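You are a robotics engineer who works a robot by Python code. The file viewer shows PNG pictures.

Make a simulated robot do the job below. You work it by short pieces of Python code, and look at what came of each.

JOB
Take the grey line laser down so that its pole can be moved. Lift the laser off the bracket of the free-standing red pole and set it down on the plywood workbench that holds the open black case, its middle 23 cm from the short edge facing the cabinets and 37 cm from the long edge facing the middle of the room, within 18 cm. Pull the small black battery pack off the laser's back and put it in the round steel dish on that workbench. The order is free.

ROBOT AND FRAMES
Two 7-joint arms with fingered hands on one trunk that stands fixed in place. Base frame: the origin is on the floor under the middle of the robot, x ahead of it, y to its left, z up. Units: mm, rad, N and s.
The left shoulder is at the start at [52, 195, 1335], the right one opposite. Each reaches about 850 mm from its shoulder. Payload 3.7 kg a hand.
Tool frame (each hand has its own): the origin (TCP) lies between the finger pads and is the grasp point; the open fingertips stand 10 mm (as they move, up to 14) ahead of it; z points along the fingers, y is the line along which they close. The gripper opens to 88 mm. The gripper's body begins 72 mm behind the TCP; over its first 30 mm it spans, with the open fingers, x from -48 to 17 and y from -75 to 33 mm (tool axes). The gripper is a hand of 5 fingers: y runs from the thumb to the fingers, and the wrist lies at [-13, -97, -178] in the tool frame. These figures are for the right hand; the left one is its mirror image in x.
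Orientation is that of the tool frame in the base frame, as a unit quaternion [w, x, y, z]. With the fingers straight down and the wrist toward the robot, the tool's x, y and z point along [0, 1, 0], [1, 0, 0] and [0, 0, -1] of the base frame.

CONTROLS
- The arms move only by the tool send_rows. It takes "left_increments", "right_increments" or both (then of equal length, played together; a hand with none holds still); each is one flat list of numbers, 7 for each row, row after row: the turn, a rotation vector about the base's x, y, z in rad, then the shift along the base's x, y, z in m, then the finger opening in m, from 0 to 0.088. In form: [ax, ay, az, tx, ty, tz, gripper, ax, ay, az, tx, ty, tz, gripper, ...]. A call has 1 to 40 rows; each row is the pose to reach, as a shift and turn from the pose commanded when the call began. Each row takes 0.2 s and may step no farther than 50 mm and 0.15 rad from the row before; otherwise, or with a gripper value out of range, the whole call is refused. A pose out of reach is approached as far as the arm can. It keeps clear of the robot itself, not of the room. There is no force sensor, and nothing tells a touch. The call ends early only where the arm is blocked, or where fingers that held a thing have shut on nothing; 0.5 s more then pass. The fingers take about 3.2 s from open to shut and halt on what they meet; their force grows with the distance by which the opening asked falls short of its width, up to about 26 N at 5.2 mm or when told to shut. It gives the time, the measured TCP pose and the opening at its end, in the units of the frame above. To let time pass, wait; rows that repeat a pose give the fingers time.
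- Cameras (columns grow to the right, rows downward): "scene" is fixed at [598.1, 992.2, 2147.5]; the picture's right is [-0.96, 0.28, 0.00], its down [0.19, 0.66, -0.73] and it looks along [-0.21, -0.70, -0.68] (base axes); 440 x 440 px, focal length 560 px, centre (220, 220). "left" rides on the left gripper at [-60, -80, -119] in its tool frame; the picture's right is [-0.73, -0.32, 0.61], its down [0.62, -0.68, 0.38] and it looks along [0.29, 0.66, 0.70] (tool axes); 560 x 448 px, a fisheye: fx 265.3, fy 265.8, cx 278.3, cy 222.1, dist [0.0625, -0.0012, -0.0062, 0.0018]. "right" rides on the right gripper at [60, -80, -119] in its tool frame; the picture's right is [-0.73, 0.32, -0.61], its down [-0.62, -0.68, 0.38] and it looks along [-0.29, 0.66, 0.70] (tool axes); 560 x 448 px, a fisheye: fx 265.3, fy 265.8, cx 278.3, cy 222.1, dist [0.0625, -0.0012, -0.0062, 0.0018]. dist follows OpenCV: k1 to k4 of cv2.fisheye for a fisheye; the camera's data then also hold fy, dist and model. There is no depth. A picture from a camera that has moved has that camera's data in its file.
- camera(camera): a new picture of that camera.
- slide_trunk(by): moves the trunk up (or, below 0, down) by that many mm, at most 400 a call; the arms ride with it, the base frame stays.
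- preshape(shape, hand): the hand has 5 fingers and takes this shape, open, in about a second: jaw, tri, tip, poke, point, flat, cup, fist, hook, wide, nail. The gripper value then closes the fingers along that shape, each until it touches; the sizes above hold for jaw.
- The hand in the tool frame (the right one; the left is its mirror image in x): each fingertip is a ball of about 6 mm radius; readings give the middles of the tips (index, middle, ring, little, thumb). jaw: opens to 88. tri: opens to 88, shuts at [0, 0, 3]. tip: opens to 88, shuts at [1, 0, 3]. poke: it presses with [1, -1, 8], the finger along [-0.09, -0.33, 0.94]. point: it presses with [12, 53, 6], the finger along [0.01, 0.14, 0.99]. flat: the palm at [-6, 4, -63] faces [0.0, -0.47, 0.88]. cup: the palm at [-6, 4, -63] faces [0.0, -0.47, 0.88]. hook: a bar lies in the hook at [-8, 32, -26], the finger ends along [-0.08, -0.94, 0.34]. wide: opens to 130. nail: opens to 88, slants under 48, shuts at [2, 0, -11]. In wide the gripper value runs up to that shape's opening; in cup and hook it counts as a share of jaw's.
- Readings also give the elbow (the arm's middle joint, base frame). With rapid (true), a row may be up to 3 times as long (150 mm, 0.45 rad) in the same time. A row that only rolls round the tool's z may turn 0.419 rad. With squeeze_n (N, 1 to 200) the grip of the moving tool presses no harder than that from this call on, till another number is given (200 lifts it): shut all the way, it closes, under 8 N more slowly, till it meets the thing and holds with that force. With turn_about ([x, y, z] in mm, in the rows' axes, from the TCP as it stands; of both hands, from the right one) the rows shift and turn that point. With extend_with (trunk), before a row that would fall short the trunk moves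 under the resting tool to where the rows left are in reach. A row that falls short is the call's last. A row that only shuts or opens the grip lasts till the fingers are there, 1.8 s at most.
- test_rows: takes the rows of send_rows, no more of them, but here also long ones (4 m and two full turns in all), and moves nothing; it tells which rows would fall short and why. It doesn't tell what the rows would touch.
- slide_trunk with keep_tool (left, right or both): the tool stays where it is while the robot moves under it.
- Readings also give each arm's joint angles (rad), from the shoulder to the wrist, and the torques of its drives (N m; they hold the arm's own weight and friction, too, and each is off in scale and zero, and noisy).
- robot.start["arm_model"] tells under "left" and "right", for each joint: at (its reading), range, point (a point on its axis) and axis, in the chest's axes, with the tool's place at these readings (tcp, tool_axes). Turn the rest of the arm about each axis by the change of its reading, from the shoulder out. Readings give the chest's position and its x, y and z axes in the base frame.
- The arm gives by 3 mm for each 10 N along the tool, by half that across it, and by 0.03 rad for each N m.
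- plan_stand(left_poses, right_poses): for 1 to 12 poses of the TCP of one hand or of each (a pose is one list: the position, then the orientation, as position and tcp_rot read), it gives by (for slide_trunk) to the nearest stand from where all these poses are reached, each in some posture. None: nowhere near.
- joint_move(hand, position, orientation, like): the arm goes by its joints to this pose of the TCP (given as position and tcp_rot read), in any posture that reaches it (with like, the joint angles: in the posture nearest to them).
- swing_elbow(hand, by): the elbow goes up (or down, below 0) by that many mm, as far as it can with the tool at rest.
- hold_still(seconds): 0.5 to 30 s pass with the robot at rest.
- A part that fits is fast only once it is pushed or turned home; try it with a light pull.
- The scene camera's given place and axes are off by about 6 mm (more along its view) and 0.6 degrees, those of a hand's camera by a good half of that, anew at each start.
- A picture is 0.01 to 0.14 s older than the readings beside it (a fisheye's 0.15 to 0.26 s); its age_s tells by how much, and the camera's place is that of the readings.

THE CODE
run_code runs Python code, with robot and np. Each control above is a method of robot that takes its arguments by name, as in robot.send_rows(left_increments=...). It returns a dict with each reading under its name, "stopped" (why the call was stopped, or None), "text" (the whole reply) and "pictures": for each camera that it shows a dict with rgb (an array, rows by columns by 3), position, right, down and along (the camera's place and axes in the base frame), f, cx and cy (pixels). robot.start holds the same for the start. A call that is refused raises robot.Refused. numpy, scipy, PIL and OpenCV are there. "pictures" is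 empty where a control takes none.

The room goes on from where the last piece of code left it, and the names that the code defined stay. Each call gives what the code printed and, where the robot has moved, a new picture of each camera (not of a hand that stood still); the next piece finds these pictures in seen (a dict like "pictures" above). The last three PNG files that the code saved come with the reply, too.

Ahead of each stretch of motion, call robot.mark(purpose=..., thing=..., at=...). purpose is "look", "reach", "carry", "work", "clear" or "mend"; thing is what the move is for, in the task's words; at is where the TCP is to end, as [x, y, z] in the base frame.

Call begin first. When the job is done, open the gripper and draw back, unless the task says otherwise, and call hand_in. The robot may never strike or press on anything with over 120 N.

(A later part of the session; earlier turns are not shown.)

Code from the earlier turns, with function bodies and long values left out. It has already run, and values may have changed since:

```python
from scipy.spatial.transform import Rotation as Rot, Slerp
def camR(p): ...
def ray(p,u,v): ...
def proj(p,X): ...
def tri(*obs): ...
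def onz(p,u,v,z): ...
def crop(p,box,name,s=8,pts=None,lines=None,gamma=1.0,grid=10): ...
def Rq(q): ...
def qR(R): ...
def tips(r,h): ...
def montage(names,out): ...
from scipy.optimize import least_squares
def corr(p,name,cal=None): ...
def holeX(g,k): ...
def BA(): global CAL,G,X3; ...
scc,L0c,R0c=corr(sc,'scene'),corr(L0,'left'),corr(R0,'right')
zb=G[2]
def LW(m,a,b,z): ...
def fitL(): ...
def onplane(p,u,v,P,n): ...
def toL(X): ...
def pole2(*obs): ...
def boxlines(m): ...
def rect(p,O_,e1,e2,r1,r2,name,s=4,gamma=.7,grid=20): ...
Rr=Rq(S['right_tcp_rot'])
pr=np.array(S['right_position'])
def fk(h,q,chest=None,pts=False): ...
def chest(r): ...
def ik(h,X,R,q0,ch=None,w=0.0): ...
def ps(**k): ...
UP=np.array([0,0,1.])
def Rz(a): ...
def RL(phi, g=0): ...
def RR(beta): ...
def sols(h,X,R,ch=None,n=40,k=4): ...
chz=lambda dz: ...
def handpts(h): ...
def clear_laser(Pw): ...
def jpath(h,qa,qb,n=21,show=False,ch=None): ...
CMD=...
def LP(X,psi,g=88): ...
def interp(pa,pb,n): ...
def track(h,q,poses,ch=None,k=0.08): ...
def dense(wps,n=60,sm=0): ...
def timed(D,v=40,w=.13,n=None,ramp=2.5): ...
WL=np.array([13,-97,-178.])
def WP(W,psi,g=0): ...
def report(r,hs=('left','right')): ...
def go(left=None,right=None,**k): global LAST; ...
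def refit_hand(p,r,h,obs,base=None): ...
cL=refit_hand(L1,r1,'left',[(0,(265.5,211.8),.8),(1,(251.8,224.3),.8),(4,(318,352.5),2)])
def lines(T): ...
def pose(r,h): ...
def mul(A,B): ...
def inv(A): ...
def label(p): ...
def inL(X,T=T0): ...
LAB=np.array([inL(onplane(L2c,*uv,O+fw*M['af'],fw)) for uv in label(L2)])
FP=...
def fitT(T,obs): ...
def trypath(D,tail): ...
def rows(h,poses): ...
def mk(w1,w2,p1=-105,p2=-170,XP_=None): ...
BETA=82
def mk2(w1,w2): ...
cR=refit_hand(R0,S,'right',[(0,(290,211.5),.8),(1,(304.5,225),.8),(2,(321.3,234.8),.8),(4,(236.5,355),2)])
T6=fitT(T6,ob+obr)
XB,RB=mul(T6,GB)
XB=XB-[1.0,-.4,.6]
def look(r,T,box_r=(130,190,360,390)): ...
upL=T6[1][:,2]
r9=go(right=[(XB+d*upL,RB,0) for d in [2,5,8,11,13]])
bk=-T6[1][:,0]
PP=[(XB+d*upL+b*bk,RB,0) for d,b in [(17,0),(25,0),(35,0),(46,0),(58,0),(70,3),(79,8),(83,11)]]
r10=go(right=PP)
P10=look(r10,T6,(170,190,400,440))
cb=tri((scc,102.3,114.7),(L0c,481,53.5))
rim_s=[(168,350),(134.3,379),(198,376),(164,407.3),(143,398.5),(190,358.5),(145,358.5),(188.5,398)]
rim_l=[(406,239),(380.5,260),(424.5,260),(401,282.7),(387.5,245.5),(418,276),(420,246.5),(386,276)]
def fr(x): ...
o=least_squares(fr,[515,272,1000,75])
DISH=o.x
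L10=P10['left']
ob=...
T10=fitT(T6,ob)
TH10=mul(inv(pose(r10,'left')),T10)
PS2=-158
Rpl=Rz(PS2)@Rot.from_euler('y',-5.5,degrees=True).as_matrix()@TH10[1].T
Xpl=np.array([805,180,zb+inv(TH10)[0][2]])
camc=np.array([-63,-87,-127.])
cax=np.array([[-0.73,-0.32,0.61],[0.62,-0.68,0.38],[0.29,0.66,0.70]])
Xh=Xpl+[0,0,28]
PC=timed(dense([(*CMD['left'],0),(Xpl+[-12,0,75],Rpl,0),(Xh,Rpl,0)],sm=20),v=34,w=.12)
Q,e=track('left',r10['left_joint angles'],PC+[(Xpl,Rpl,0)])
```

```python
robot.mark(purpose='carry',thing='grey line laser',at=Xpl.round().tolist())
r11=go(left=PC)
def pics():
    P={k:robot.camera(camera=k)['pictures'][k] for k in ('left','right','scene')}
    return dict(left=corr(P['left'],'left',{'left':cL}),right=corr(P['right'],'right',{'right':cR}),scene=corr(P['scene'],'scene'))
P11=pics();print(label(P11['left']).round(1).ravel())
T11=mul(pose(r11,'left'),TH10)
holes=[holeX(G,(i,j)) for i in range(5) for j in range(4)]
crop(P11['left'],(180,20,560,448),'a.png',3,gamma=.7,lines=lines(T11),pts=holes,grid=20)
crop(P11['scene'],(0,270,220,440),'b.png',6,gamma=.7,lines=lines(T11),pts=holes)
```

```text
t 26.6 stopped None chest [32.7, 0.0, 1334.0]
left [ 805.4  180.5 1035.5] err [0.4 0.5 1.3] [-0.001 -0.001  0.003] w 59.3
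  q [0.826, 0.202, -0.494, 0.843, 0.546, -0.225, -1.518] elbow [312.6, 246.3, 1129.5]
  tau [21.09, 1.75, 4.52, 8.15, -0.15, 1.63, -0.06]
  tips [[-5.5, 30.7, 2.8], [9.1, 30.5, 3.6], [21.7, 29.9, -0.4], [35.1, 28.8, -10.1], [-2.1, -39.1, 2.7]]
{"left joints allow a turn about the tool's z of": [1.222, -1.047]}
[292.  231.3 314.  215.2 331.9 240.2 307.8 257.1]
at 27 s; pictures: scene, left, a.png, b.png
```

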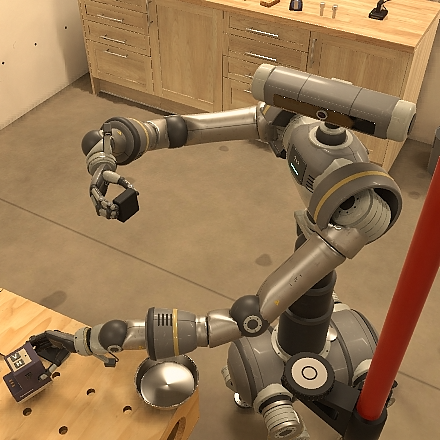

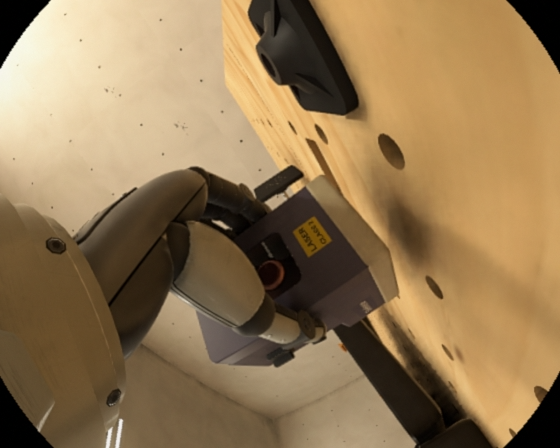

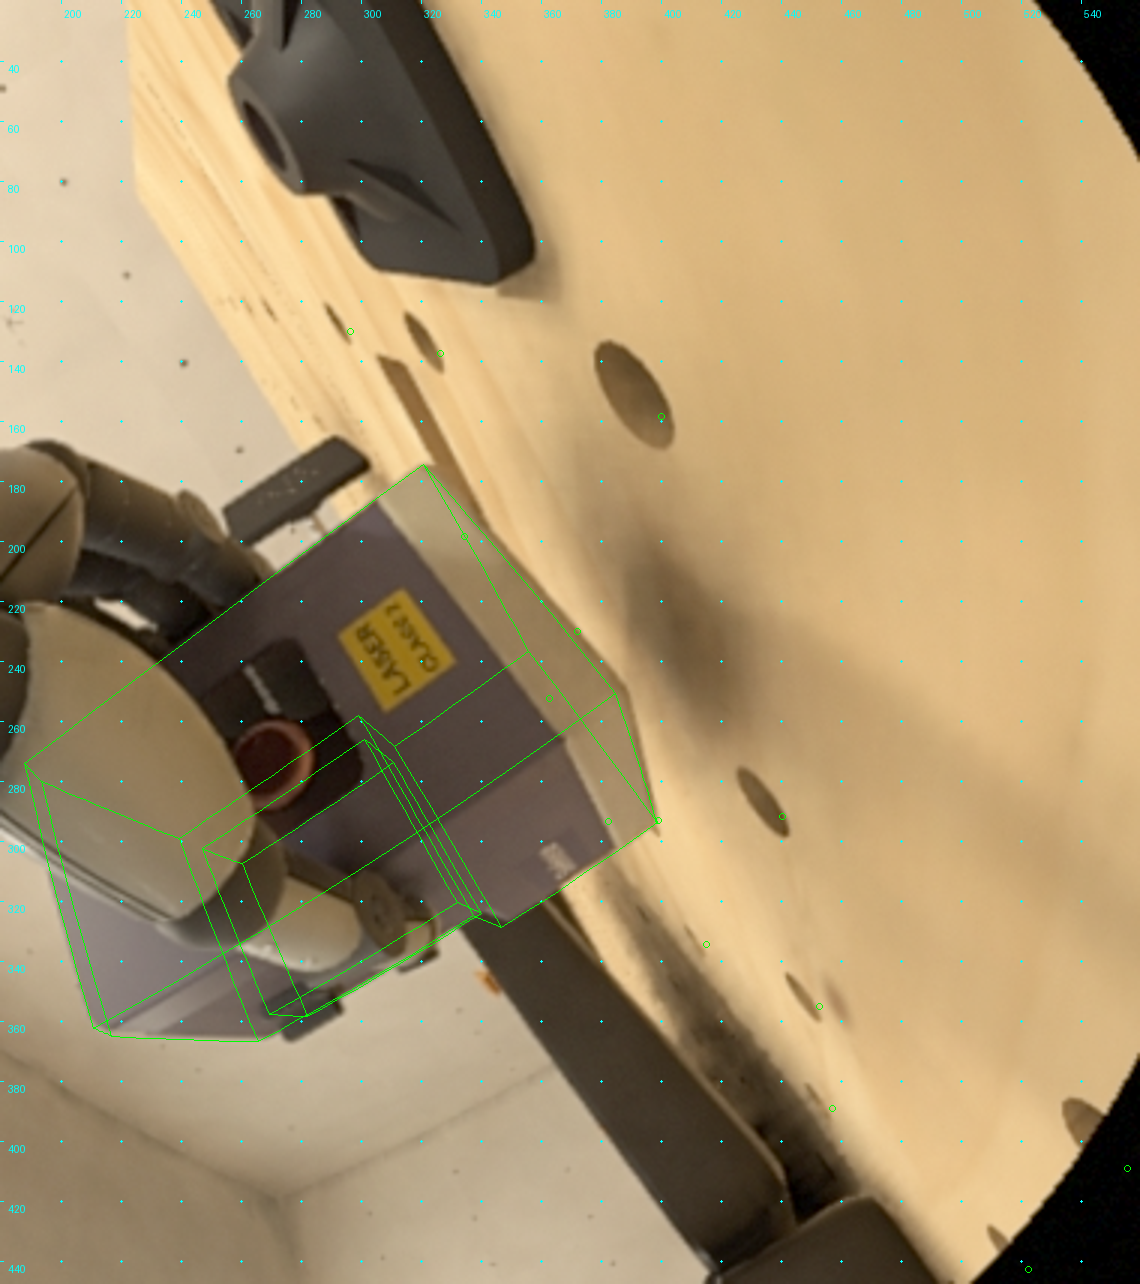

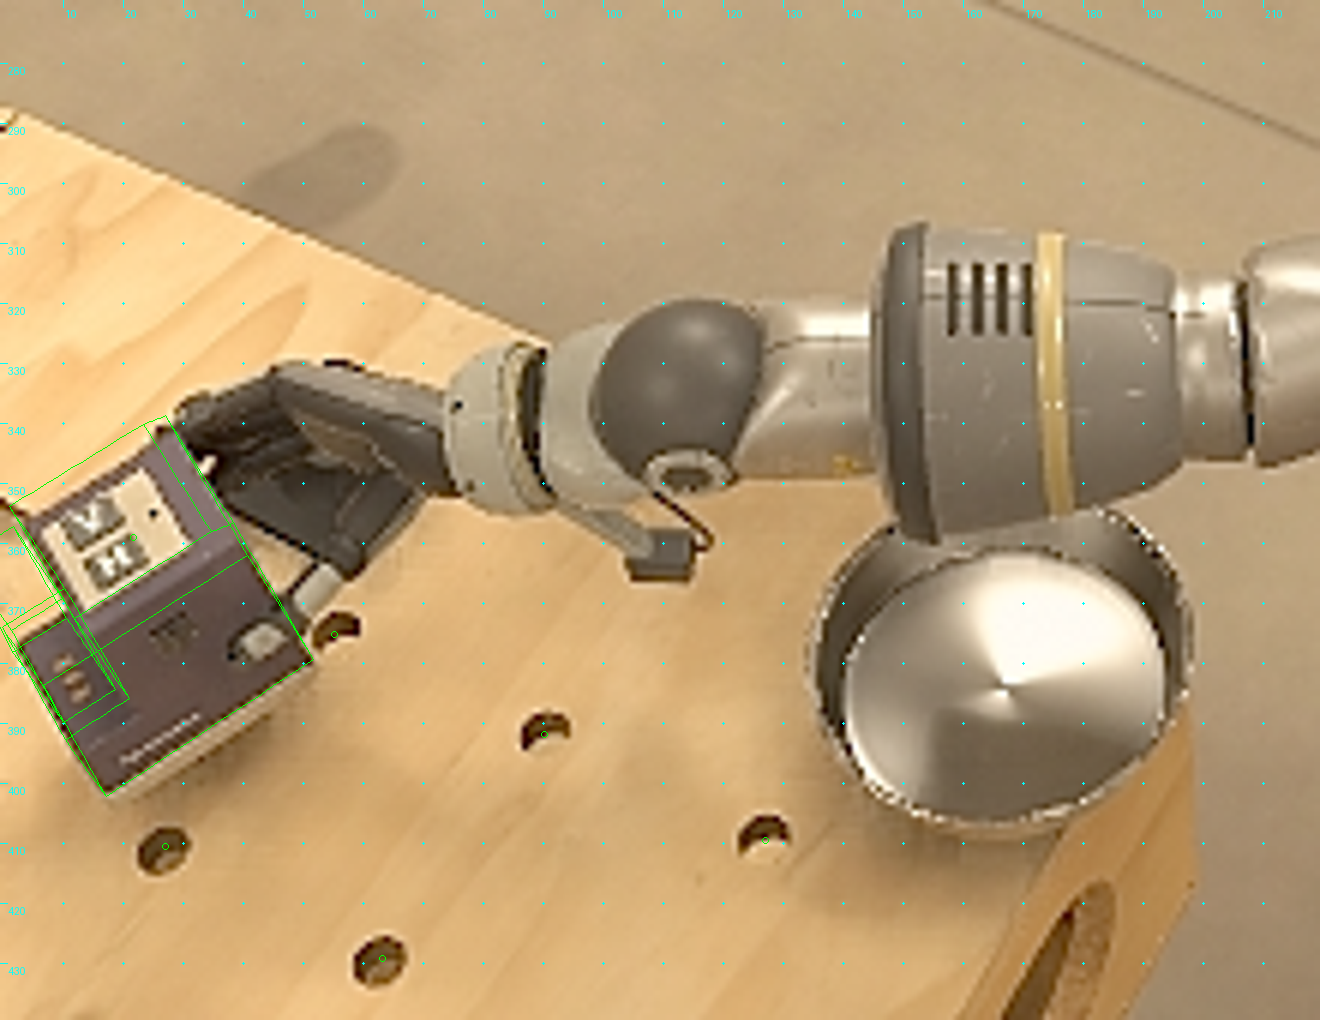

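```python
ho={(2,0):(391,151.3),(3,0):(321,133.7),(4,0):(292,127),(1,1):(433.7,286.7),(1,2):(447,352)}
p=P11['left']
def f(x):
    q=corr(p,'left',{'left':np.r_[0,0,0,x[3:6]]})
    return np.concatenate([(proj(q,holeX(G,k)+x[:3])[0]-uv)/.6 for k,uv in ho.items()]+[x[3:6]/.006])
o=least_squares(f,np.zeros(6),x_scale='jac');print(o.x.round(4),o.fun.round(1),np.sqrt(np.diag(np.linalg.inv(o.jac.T@o.jac))).round(3))
bot=np.array([[a,b,0] for a in (-50.8,36.6) for b in (-30,30)]);print((T11[0]+bot@T11[1].T).round(1))
```

```text
[111.438  -38.7005 -51.5231  -0.0419   0.1118  -0.1038] [-37.1   2.6   8.9   3.3  15.7  -1.1  25.8   7.1  -5.6 -11.6  -7.   18.6 -17.3] [0.881 1.195 1.302 0.003 0.004 0.003]
[[854.7 232.9 976.4]
 [877.3 177.3 976.5]
 [774.1 200.1 984.7]
 [796.7 144.5 984.8]]
at 27 s; pictures: none, as the robot has not moved
```

```python
ks=[(i,j) for i in range(5) for j in range(4)];pp=proj(p,[holeX(G,k) for k in ks])
ho={ks[np.linalg.norm(pp-uv,axis=1).argmin()]:uv for uv in ho.values()};print(ho)
o=least_squares(f,np.zeros(6),x_scale='jac');print(o.x.round(4),o.fun.round(1),np.sqrt(np.diag(np.linalg.inv(o.jac.T@o.jac))).round(3))
```

```text
{(2, 0): (391, 151.3), (3, 0): (321, 133.7), (4, 0): (292, 127), (2, 1): (433.7, 286.7), (2, 2): (447, 352)}
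[-0.3361 -5.1082  0.9469 -0.0009  0.0058 -0.0051] [-0.3  0.3 -0.4 -0.5  0.5  0.3  0.1  0.   0.5 -0.2 -0.1  1.  -0.8] [0.564 0.561 0.695 0.003 0.003 0.002]
at 27 s; pictures: none, as the robot has not moved
```

```python
f2=Rz(PS2)[:,0]
PD=[(Xpl+[0,0,dz]+f2*a,Rpl,0) for dz,a in [(24,0),(17,0),(11,0),(6.5,0),(3.5,2.3),(1,4.2),(-.5,5)]]
r12=go(left=PD)
P12=pics();print(label(P12['left']).round(1).ravel())
crop(P12['left'],(190,130,440,400),'a.png',5,gamma=.6)
crop(P12['scene'],(0,290,220,440),'b.png',6,gamma=.7)
```

```text
t 28.5 stopped None chest [32.3, -0.2, 1334.0]
left [ 802.3  178.6 1006.7] err [1.9 0.5 1. ] [-0.001 -0.01   0.002] w 60.6
  q [0.826, 0.199, -0.562, 0.761, 0.599, -0.124, -1.527] elbow [310.1, 244.3, 1131.4]
  tau [18.2, 0.81, 3.87, 6.11, 0.03, 0.91, 0.08]
  tips [[-4.1, 29.6, 3.9], [9.1, 30.5, 3.6], [22.6, 29.7, 0.0], [35.1, 28.8, -10.1], [-0.9, -39.1, 2.0]]
{"left joints allow a turn about the tool's z of": [1.222, -0.698]}
[294.  233.1 316.6 218.7 333.8 242.8 309.6 258.4]
at 28 s; pictures: scene, left, a.png, b.png
```

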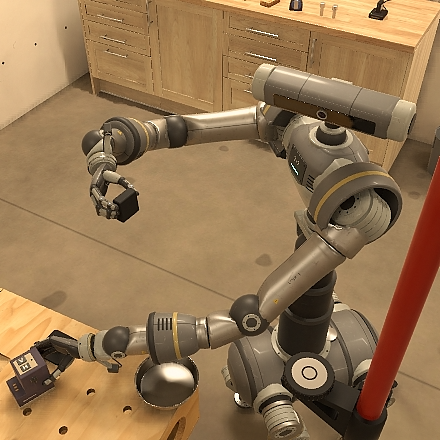

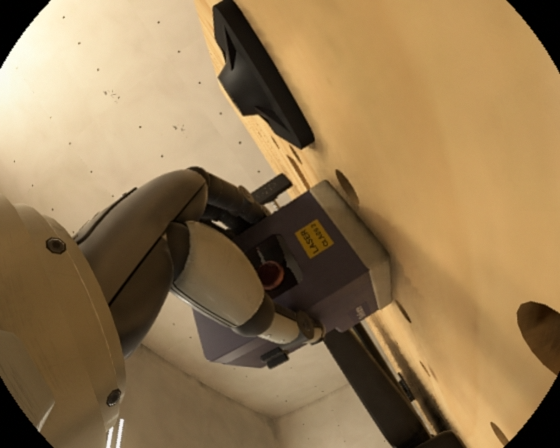

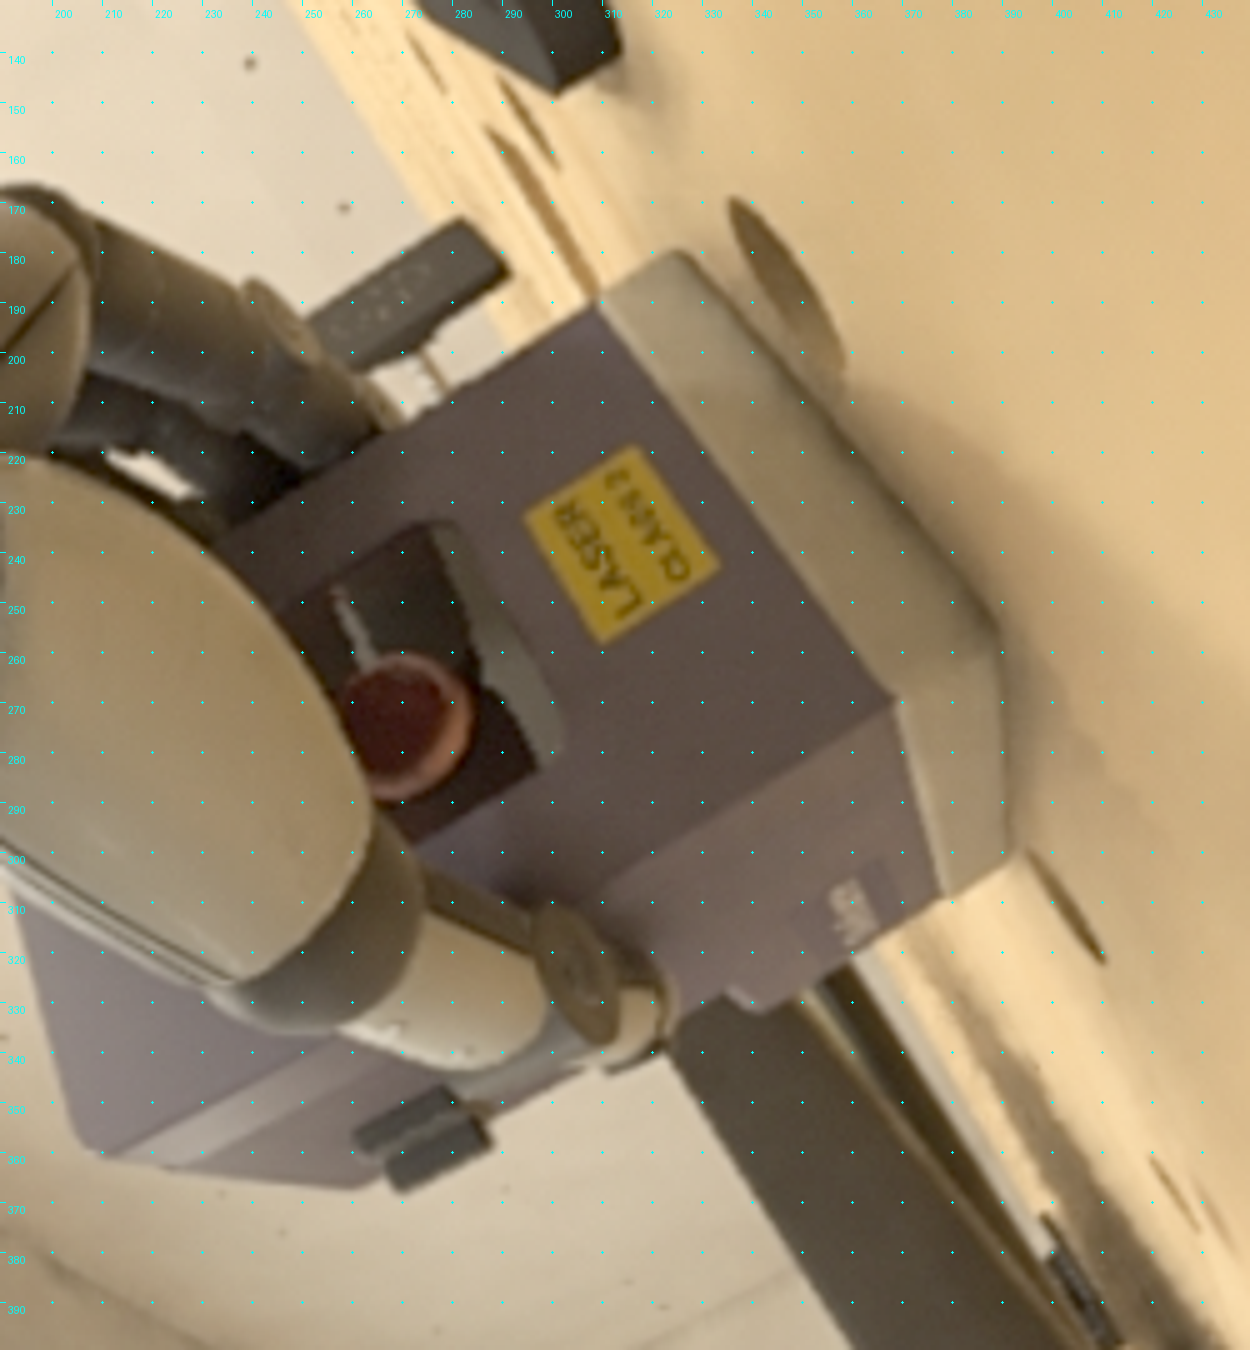

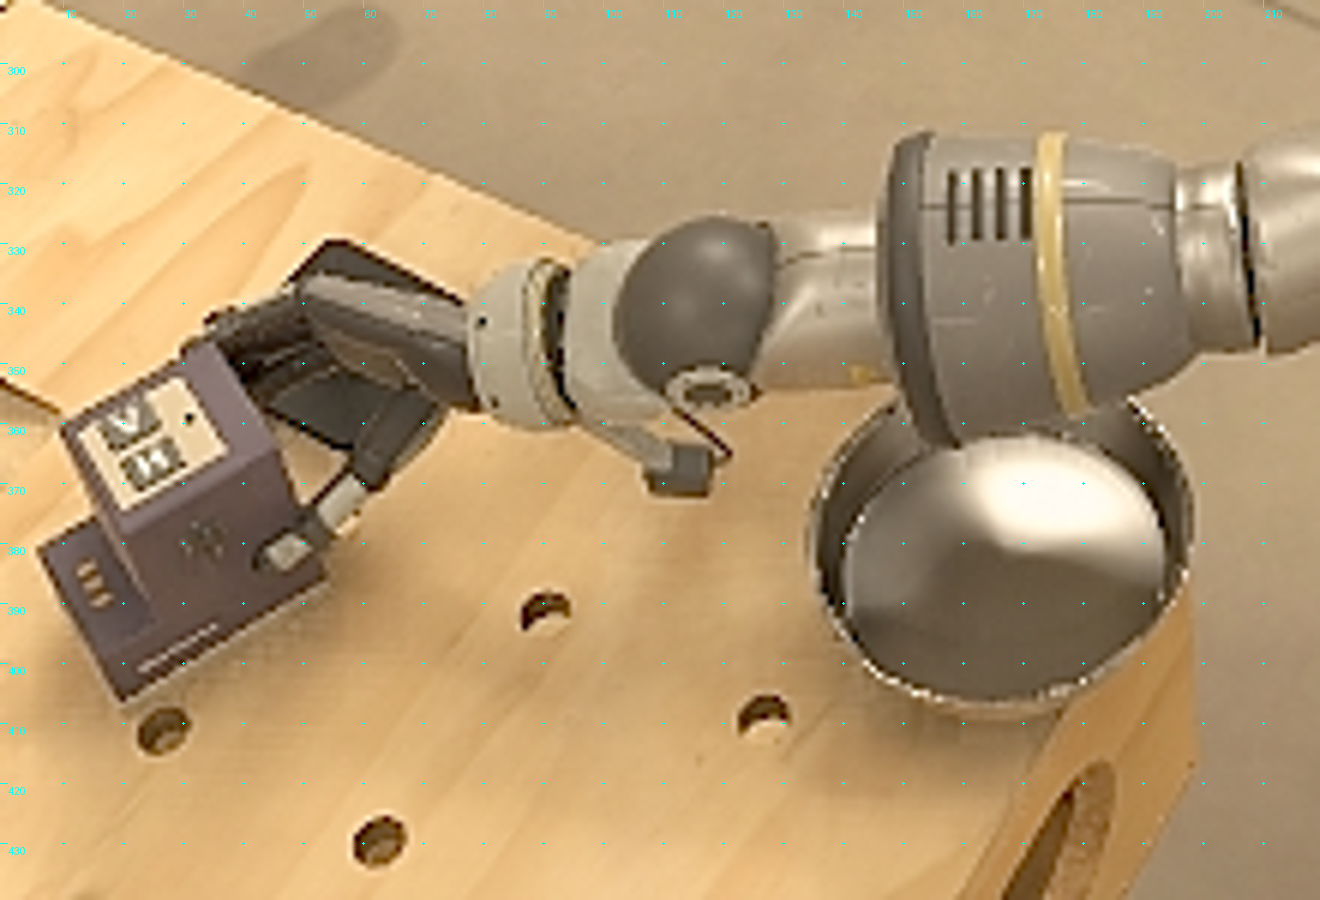

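```python
L12=P12['left']
ob=[(L12,P,uv,.7) for P,uv in zip(LAB,label(L12))]+[(L12,FP[k],uv,1) for k,uv in dict(bfr=(368.7,269.3),bfl=(308.3,189.3),bbr=(378,309.5),ledge=(341.5,332.7),tbr=(260,367.3)).items()]
T12=fitT(mul(pose(r12,'left'),TH10),ob)
Xc=CMD['left'][0]
Xpark=np.array([650,450,1200.]);Rpark=Rz(14)@Rpl
PW=timed(dense([(Xc,Rpl,88),(Xc+55*f2+[0,0,18],Rpl,88),(Xc+95*f2+[0,30,75],Rpl,88),(Xpark,Rpark,88)],sm=12),v=40)
print(len(PW),robot.test_rows(left_increments=rows('left',PW))['text'])
for X,R,g in PW[:6]: print(X.round(),[inL(X+R@t,T12).round() for t in [[0,-50,1],[9,50,3],[36,48,-16]]])
Q,e=track('left',r12['left_joint angles'],PW)
for q in Q: print(q.round(2),fk('left',q,None,True)[2][[3,5]].round().ravel())
```

```text
rms 0.42 pos [820.5 187.  954.9] ypr [-157.1   -0.1   -0.3]
14 every row is in reach
left fingertips at the last pose, as now bent (base frame): [[672.0, 428.0, 1193.0], [676.0, 429.0, 1206.0], [675.0, 429.0, 1221.0], [670.0, 425.0, 1235.0], [629.0, 482.0, 1200.0]]
[ 794.  175. 1008.] [array([ 29., -50.,  55.]), array([23., 50., 59.]), array([34., 50., 90.])]
[ 774.  167. 1015.] [array([ 51., -50.,  62.]), array([44., 50., 66.]), array([56., 50., 97.])]
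[ 744.  161. 1033.] [array([ 81., -55.,  80.]), array([74., 45., 83.]), array([ 85.,  45., 114.])]
[ 724.  168. 1063.] [array([ 97., -71., 110.]), array([ 90.,  30., 113.]), array([102.,  29., 144.])]
[ 709.  189. 1088.] [array([103., -96., 135.]), array([ 95.,   4., 138.]), array([107.,   4., 169.])]
[ 701.  223. 1102.] [array([  99., -130.,  149.]), array([ 88., -30., 152.]), array([ 99., -30., 183.])]
[ 0.78  0.2  -0.5   0.84  0.53 -0.18 -1.51] [ 301.  246. 1117.  602.  192. 1072.]
[ 0.68  0.18 -0.39  1.02  0.39 -0.29 -1.48] [ 279.  242. 1093.  582.  184. 1079.]
[ 0.57  0.17 -0.32  1.25  0.28 -0.42 -1.42] [ 252.  243. 1071.  553.  177. 1096.]
[ 0.53  0.22 -0.31  1.43  0.26 -0.54 -1.36] [ 239.  258. 1064.  532.  184. 1127.]
[ 0.5   0.28 -0.3   1.55  0.27 -0.62 -1.32] [ 230.  280. 1064.  516.  203. 1151.]
[ 0.49  0.36 -0.28  1.61  0.3  -0.66 -1.29] [ 225.  304. 1069.  508.  231. 1166.]
[ 0.49  0.43 -0.26  1.65  0.34 -0.68 -1.26] [ 218.  328. 1076.  501.  259. 1180.]
[ 0.48  0.51 -0.23  1.68  0.38 -0.7  -1.23] [ 212.  351. 1085.  493.  287. 1195.]
[ 0.47  0.58 -0.2   1.7   0.43 -0.71 -1.22] [ 205.  373. 1096.  486.  315. 1209.]
[ 0.47  0.66 -0.18  1.71  0.48 -0.72 -1.2 ] [ 197.  394. 1108.  479.  343. 1224.]
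[ 0.46  0.73 -0.15  1.71  0.54 -0.72 -1.19] [ 189.  414. 1122.  472.  371. 1238.]
[ 0.46  0.8  -0.12  1.7   0.6  -0.71 -1.19] [ 181.  432. 1136.  465.  397. 1252.]
[ 0.46  0.85 -0.11  1.69  0.63 -0.71 -1.19] [ 176.  443. 1147.  461.  414. 1261.]
[ 0.46  0.87 -0.12  1.69  0.65 -0.7  -1.18] [ 174.  447. 1151.  460.  419. 1264.]
at 28 s; pictures: scene
```

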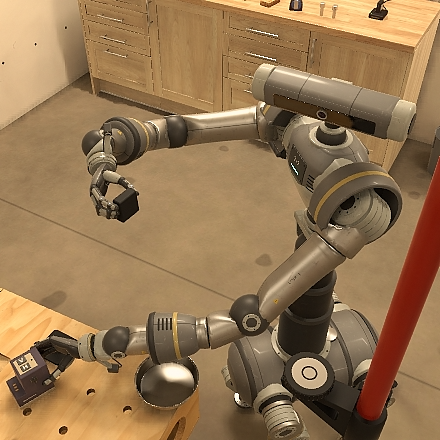

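```python
Xpark=np.array([660,480,1210.])
PW=timed(dense([(Xc,Rpl,88),(Xc+50*f2+[0,0,30],Rpl,88),(Xc+90*f2+[0,25,90],Rpl,88),(Xpark,Rpark,88)],sm=12),v=42)
t=robot.test_rows(left_increments=rows('left',PW))['text'];print(t);assert t.startswith('every')
robot.mark(purpose='clear',thing='grey line laser',at=Xpark.tolist())
r13=go(left=[(Xc,Rpl,88)]+PW)
P13=pics()
crop(P13['scene'],(0,290,220,440),'b.png',6,gamma=.7,lines=lines(T12))
crop(P13['right'],(190,190,420,420),'a.png',5,gamma=.55)
```

```text
every row is in reach
left fingertips at the last pose, as now bent (base frame): [[682.0, 458.0, 1203.0], [686.0, 459.0, 1216.0], [685.0, 459.0, 1231.0], [680.0, 455.0, 1245.0], [639.0, 512.0, 1210.0]]
t 33.1 stopped None chest [32.2, -0.1, 1333.4]
left [ 662.1  480.2 1208.8] err [ 2.1  0.2 -1.2] [-0.001  0.001 -0.001] w 87.7
  q [0.515, 0.812, -0.031, 1.576, 0.77, -0.73, -1.403] elbow [189.9, 437.5, 1145.7]
  tau [12.37, 10.81, 5.84, 4.34, -0.04, 0.82, 0.09]
  tips [[-5.3, 48.5, 2.0], [9.2, 49.4, 2.4], [22.6, 50.4, 1.5], [34.3, 45.9, -14.9], [0.1, -51.2, 1.0]]
{"left joints allow a turn about the tool's z of": [3.491, -6.283]}
at 33 s; pictures: scene, left, b.png, a.png
```

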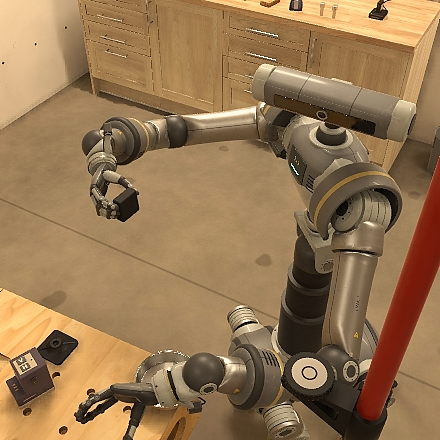

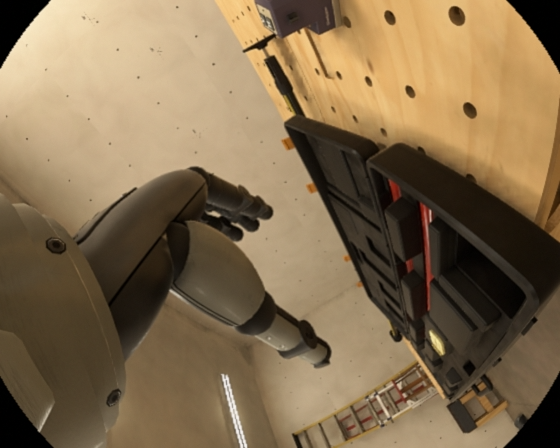

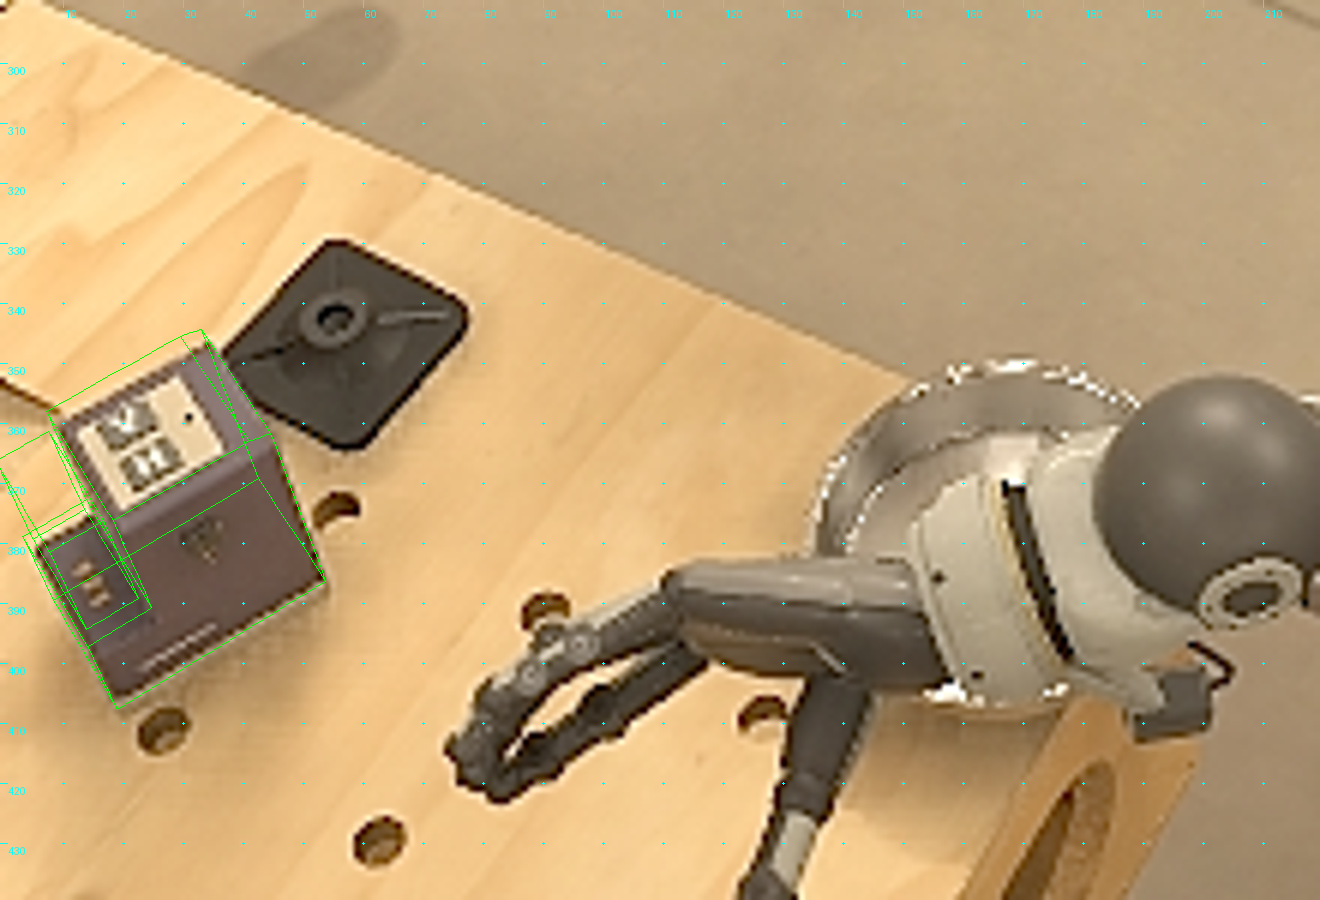

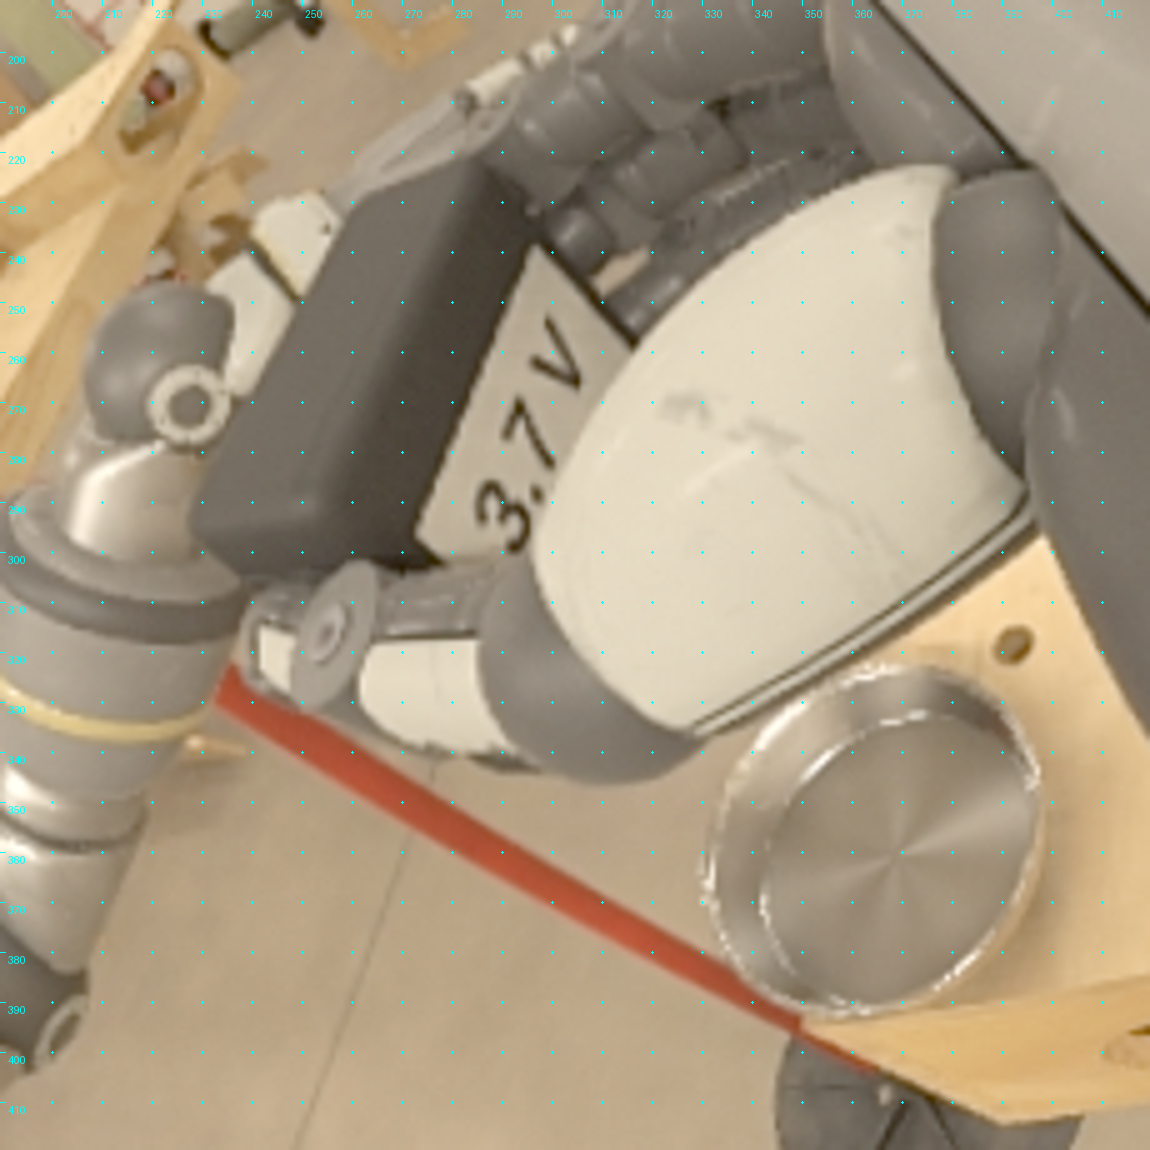

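```python
print(tri((scc,167.3,383.7),(L0c,404.2,262.6),(P13['right'],368.5,361)))
for dpsi in [-232,-220,-205]:
    Rd=Rz(dpsi)@RR(BETA-90)
    Xd=np.array([DISH[0],DISH[1]-3,957+14.5])+Rz(dpsi)@[12,0,0]
    PB=timed(dense([(*CMD['right'],0),(Xd+[0,-15,115],Rd,0),(Xd+[0,0,55],Rd,0)],sm=20),v=40,w=.135)
    print(dpsi,len(PB),Xd,robot.test_rows(right_increments=rows('right',PB+[(Xd,Rd,0),(Xd+[5,8,-8],Rd,0)]))['text'])
    Q,e=track('right',r13['right_joint angles'],PB+[(Xd,Rd,0)]);print(e,Q[-1].round(2),fk('right',Q[-1],None,True)[2][[3,5]].round().ravel())
```

```text
(array([513.7, 271.5, 964.9]), [1.8, 1.7, 3.3])
-232 16 [508.72605936 278.98554066 971.5       ] every row is in reach
right fingertips at the last pose, as now bent (base frame): [[535.0, 309.0, 961.0], [543.0, 298.0, 963.0], [552.0, 287.0, 968.0], [555.0, 275.0, 980.0], [492.0, 270.0, 963.0]]
0.0008196932066646291 [ 1.2  -0.33 -1.7   0.97 -2.46  1.   -2.26] [ 334.  -58. 1218.  425.  229. 1149.]
-220 16 [506.92146375 277.24286293 971.5       ] every row is in reach
right fingertips at the last pose, as now bent (base frame): [[528.0, 311.0, 961.0], [539.0, 302.0, 963.0], [549.0, 293.0, 968.0], [555.0, 282.0, 980.0], [494.0, 264.0, 963.0]]
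0.0006090881387373894 [ 1.25 -0.28 -1.76  1.02 -2.32  0.86 -2.45] [ 345.  -73. 1229.  435.  211. 1149.]
-205 17 [505.23830362 274.60083076 971.5       ] every row is in reach
right fingertips at the last pose, as now bent (base frame): [[519.0, 311.0, 961.0], [532.0, 305.0, 963.0], [544.0, 300.0, 968.0], [552.0, 290.0, 980.0], [498.0, 257.0, 963.0]]
0.0007299037372053746 [ 1.34 -0.26 -1.88  1.03 -2.03  0.65 -2.75] [ 356.  -83. 1251.  453.  192. 1149.]
at 33 s; pictures: scene
```

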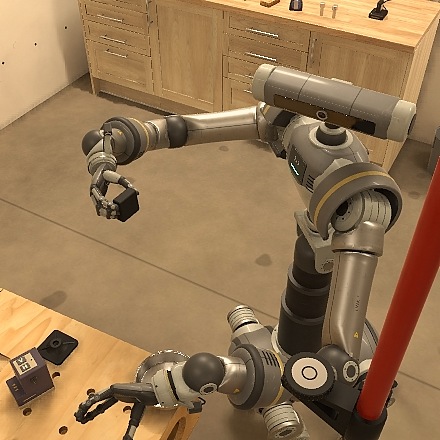

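```python
dpsi=-220;Rd=Rz(dpsi)@RR(BETA-90)
Xd=np.array([DISH[0]-1,DISH[1]-3,957+14.5])+Rz(dpsi)@[12,0,0]
PB=timed(dense([(*CMD['right'],0),(Xd+[0,-15,115],Rd,0),(Xd+[0,0,55],Rd,0)],sm=20),v=40,w=.135)
robot.mark(purpose='carry',thing='small black battery pack',at=Xd.round().tolist())
r14=go(right=PB)
P14=pics()
circ=lambda r,z,c=DISH:[[c[0]+r*np.cos(a),c[1]+r*np.sin(a),z] for a in np.linspace(0,2*np.pi,24,endpoint=False)]
crop(P14['right'],(100,190,420,448),'a.png',4,gamma=.8,pts=circ(DISH[3],DISH[2])+[[DISH[0],DISH[1],957]]+holes)
crop(P14['right'],(0,0,560,448),'b.png',2,gamma=.8,pts=holes,grid=20)
```

```text
t 36.8 stopped None chest [32.2, -0.1, 1334.1]
right [ 506.5  276.3 1027.2] err [ 0.6 -0.9  0.7] [-0.004  0.001  0.002] w 39.6
  q [1.316, -0.246, -1.655, 1.134, -2.297, 0.984, -2.477] elbow [357.0, -84.4, 1251.0]
  tau [16.8, -2.13, 7.88, 1.15, -0.35, -0.38, -0.15]
  tips [[5.3, 30.7, 2.9], [-9.1, 30.1, 2.2], [-22.8, 31.1, 0.1], [-35.8, 26.3, -10.1], [-0.1, -27.3, 1.8]]
{"right joints allow a turn about the tool's z of": [0.698, -0.349]}
at 37 s; pictures: scene, right, a.png, b.png
```

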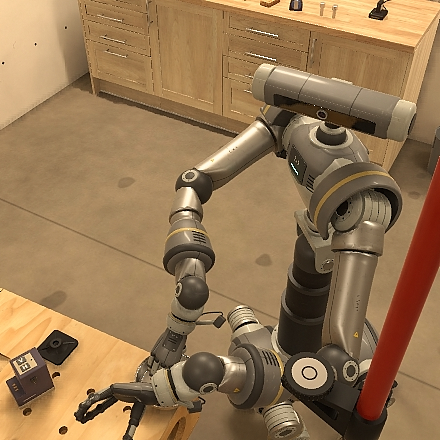

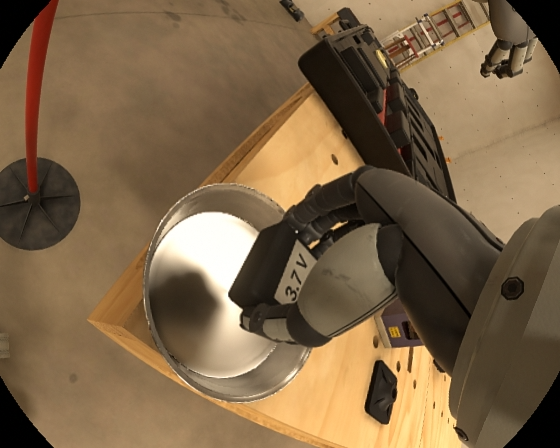

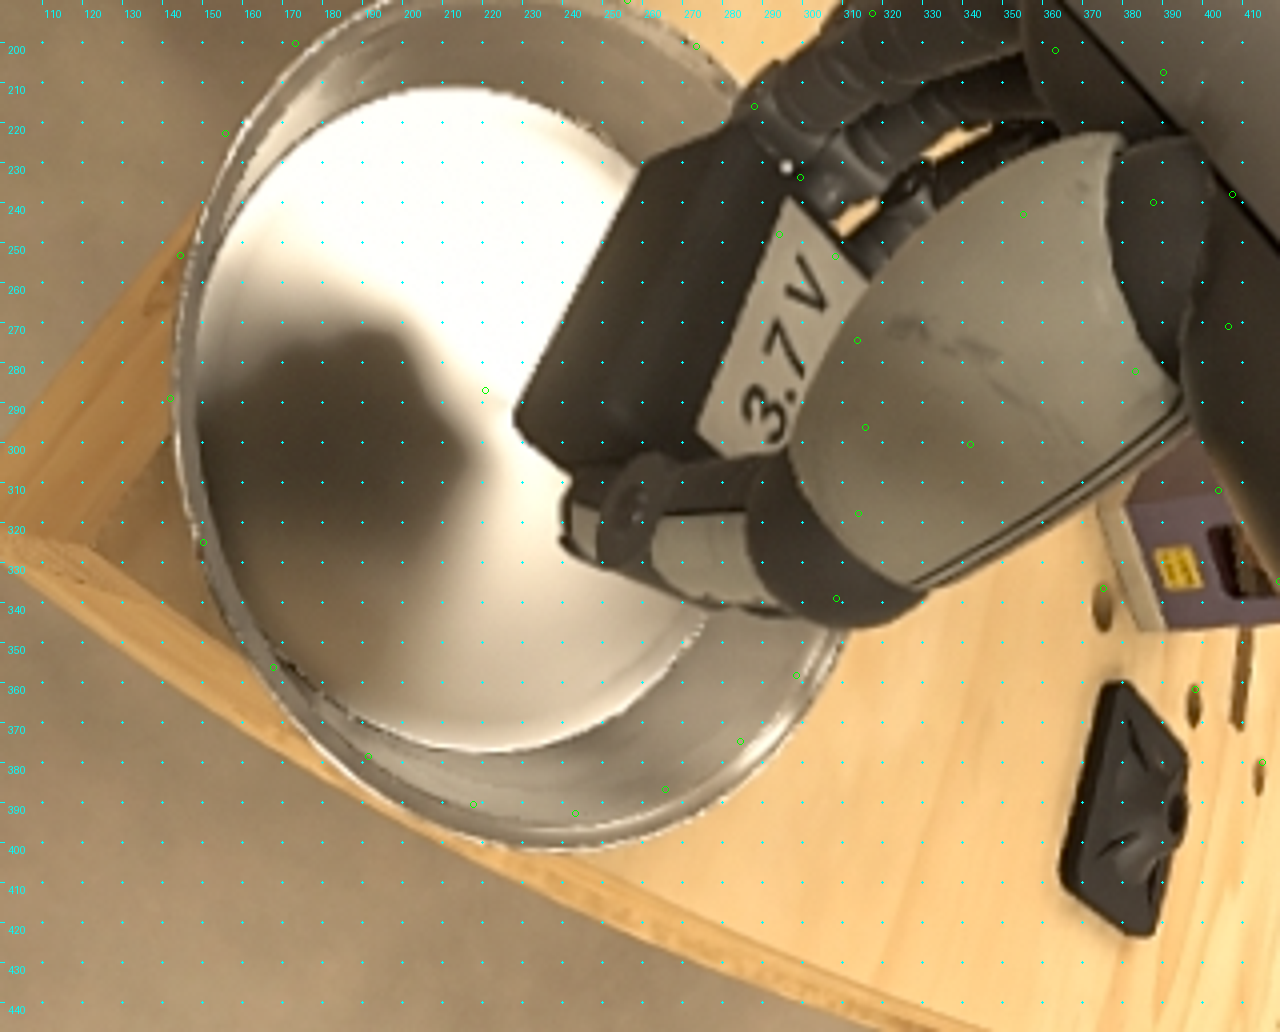

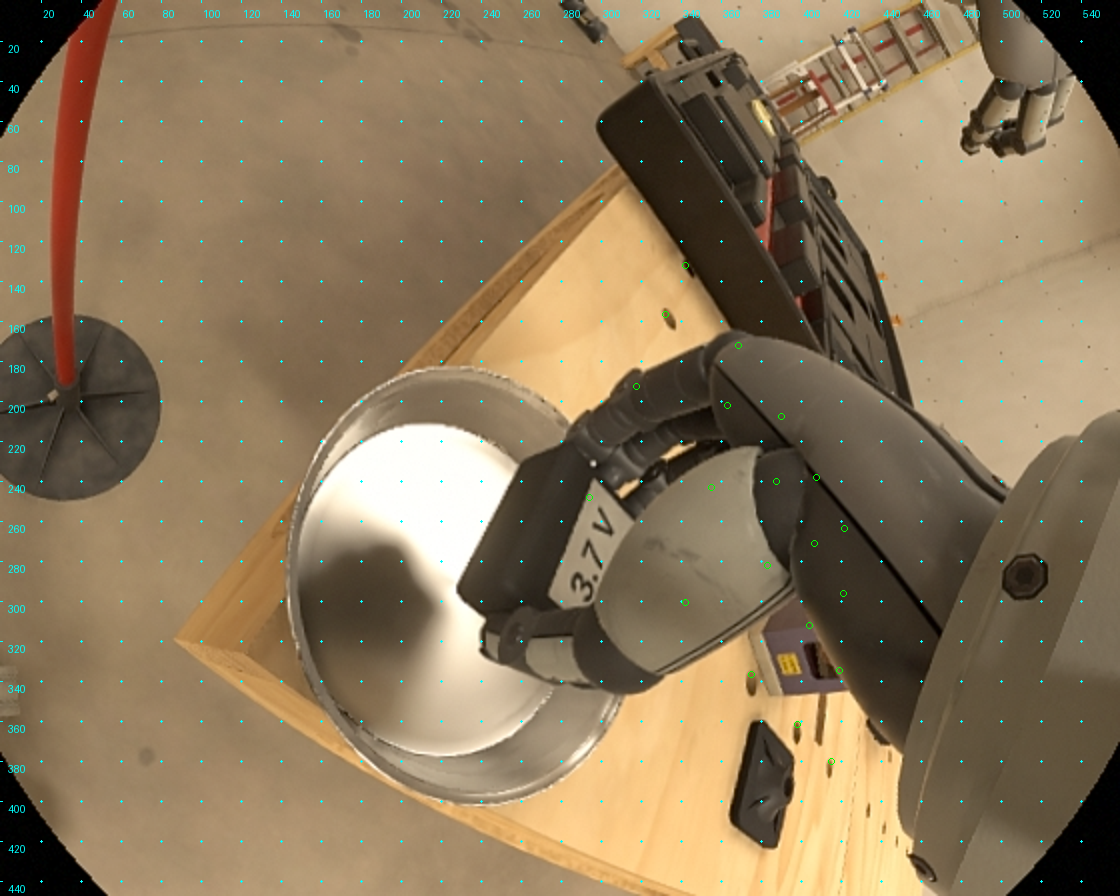

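```python
fl=[(P14['right'],[(210,211.5),(190,214),(170,228),(155,251),(240,217),(258,231),(222,377.3),(200,375.5),(250,369.5),(275,345)]),
(scc,[(141,385),(194,386),(168,361.7),(150,368),(186,367.5)]),(P13['right'],[(342,370),(350,347.5),(374,332.3),(390,338.5),(348,388)])]
def ff(x): return [np.linalg.norm(onplane(p,*uv,np.array([0,0,x[0]]),UP)[:2]-x[2+2*i:4+2*i])-x[1] for i,(p,U) in enumerate(fl) for uv in U]
o=least_squares(ff,[957,66]+[515,272]*3);print(o.x.round(1),np.std(o.fun))
p=P14['right'];ho={(2,0):(375,341.7),(3,0):(398,366),(4,0):(414,384.5),(0,2):(334,159.3)}
o2=least_squares(f,np.zeros(6),x_scale='jac');print(o2.x.round(4),o2.fun.round(1),np.sqrt(np.diag(np.linalg.inv(o2.jac.T@o2.jac))).round(3))
```

```text
[966.   64.5 516.5 268.4 516.1 277.4 509.2 268.4] 1.3203099758275774
[-2.2439 -6.4736  1.7021 -0.0017  0.0008 -0.0087] [ 0.1 -0.2 -0.1  0.6  0.6 -0.6 -0.5  0.2 -0.3  0.1 -1.4] [1.687 2.452 2.31  0.005 0.005 0.003]
at 37 s; pictures: none, as the robot has not moved
```

```python
for z in [957,965]:
    for p,U in fl:
        Pp=np.array([onplane(p,*uv,np.array([0,0,z]),UP)[:2] for uv in U])
        o=least_squares(lambda x:np.linalg.norm(Pp-x[:2],axis=1)-x[2],[515,272,65]);print(z,o.x.round(1),np.std(o.fun).round(2))
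for i,p in enumerate([P14['right'],P13['right'],scc]):
    rect(p,np.array([515,270,957.]),np.array([1.,0,0]),np.array([0,-1.,0]),(-90,90),(-90,90),f't{i}.jpg',s=3,gamma=1,grid=10)
montage(['t0.jpg','t1.jpg','t2.jpg'],'a.png')
```

```text
957 [522.7 268.7  67.7] 0.58
957 [514.9 269.9  63.2] 0.47
957 [508.5 271.8  67.9] 1.59
965 [517.1 268.4  64.7] 0.56
965 [515.5 274.7  62.7] 0.47
965 [509.1 266.5  66.8] 1.57
at 37 s; pictures: a.png
```

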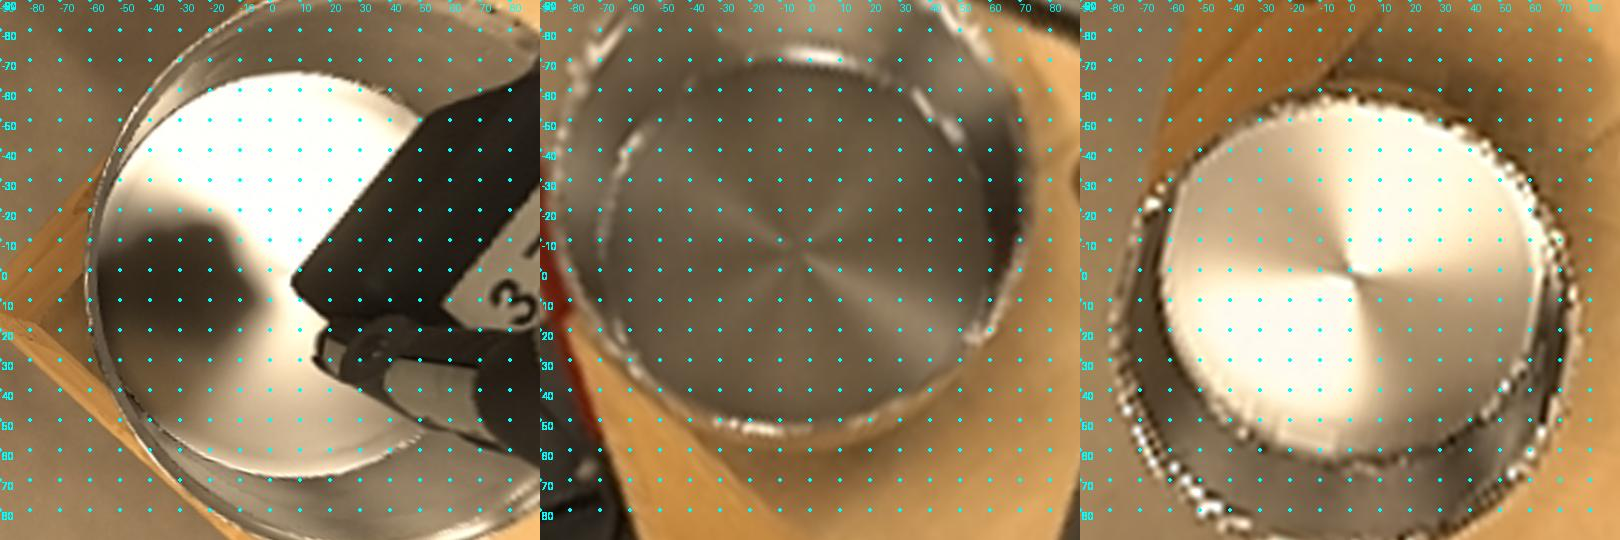

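```python
Xd[2]=977.5
robot.mark(purpose='carry',thing='small black battery pack',at=Xd.round().tolist())
r15=go(right=[(Xd+[0,0,dz],Rd,0) for dz in [43,31,19,10,4,1,0]])
P15=pics()
crop(P15['right'],(140,120,400,400),'a.png',4,gamma=.8,pts=circ(64.7,965,[517.1,268.4]))
```

```text
t 38.5 stopped None chest [32.5, -1.4, 1334.2]
right [505.8 276.3 981.7] err [-0.1 -0.9  4.2] [-0.003 -0.002  0.003] w 39.6
  q [1.192, -0.269, -1.641, 1.045, -2.4, 0.932, -2.515] elbow [341.3, -77.2, 1217.2]
  tau [14.04, -3.46, 5.83, 1.0, -0.3, -0.26, -0.14]
  tips [[5.3, 30.7, 2.9], [-9.1, 30.1, 2.2], [-23.2, 30.2, -0.6], [-35.6, 24.6, -10.8], [-0.1, -27.3, 1.8]]
{"right joints allow a turn about the tool's z of": [0.524, -0.349]}
at 39 s; pictures: scene, right, a.png
```

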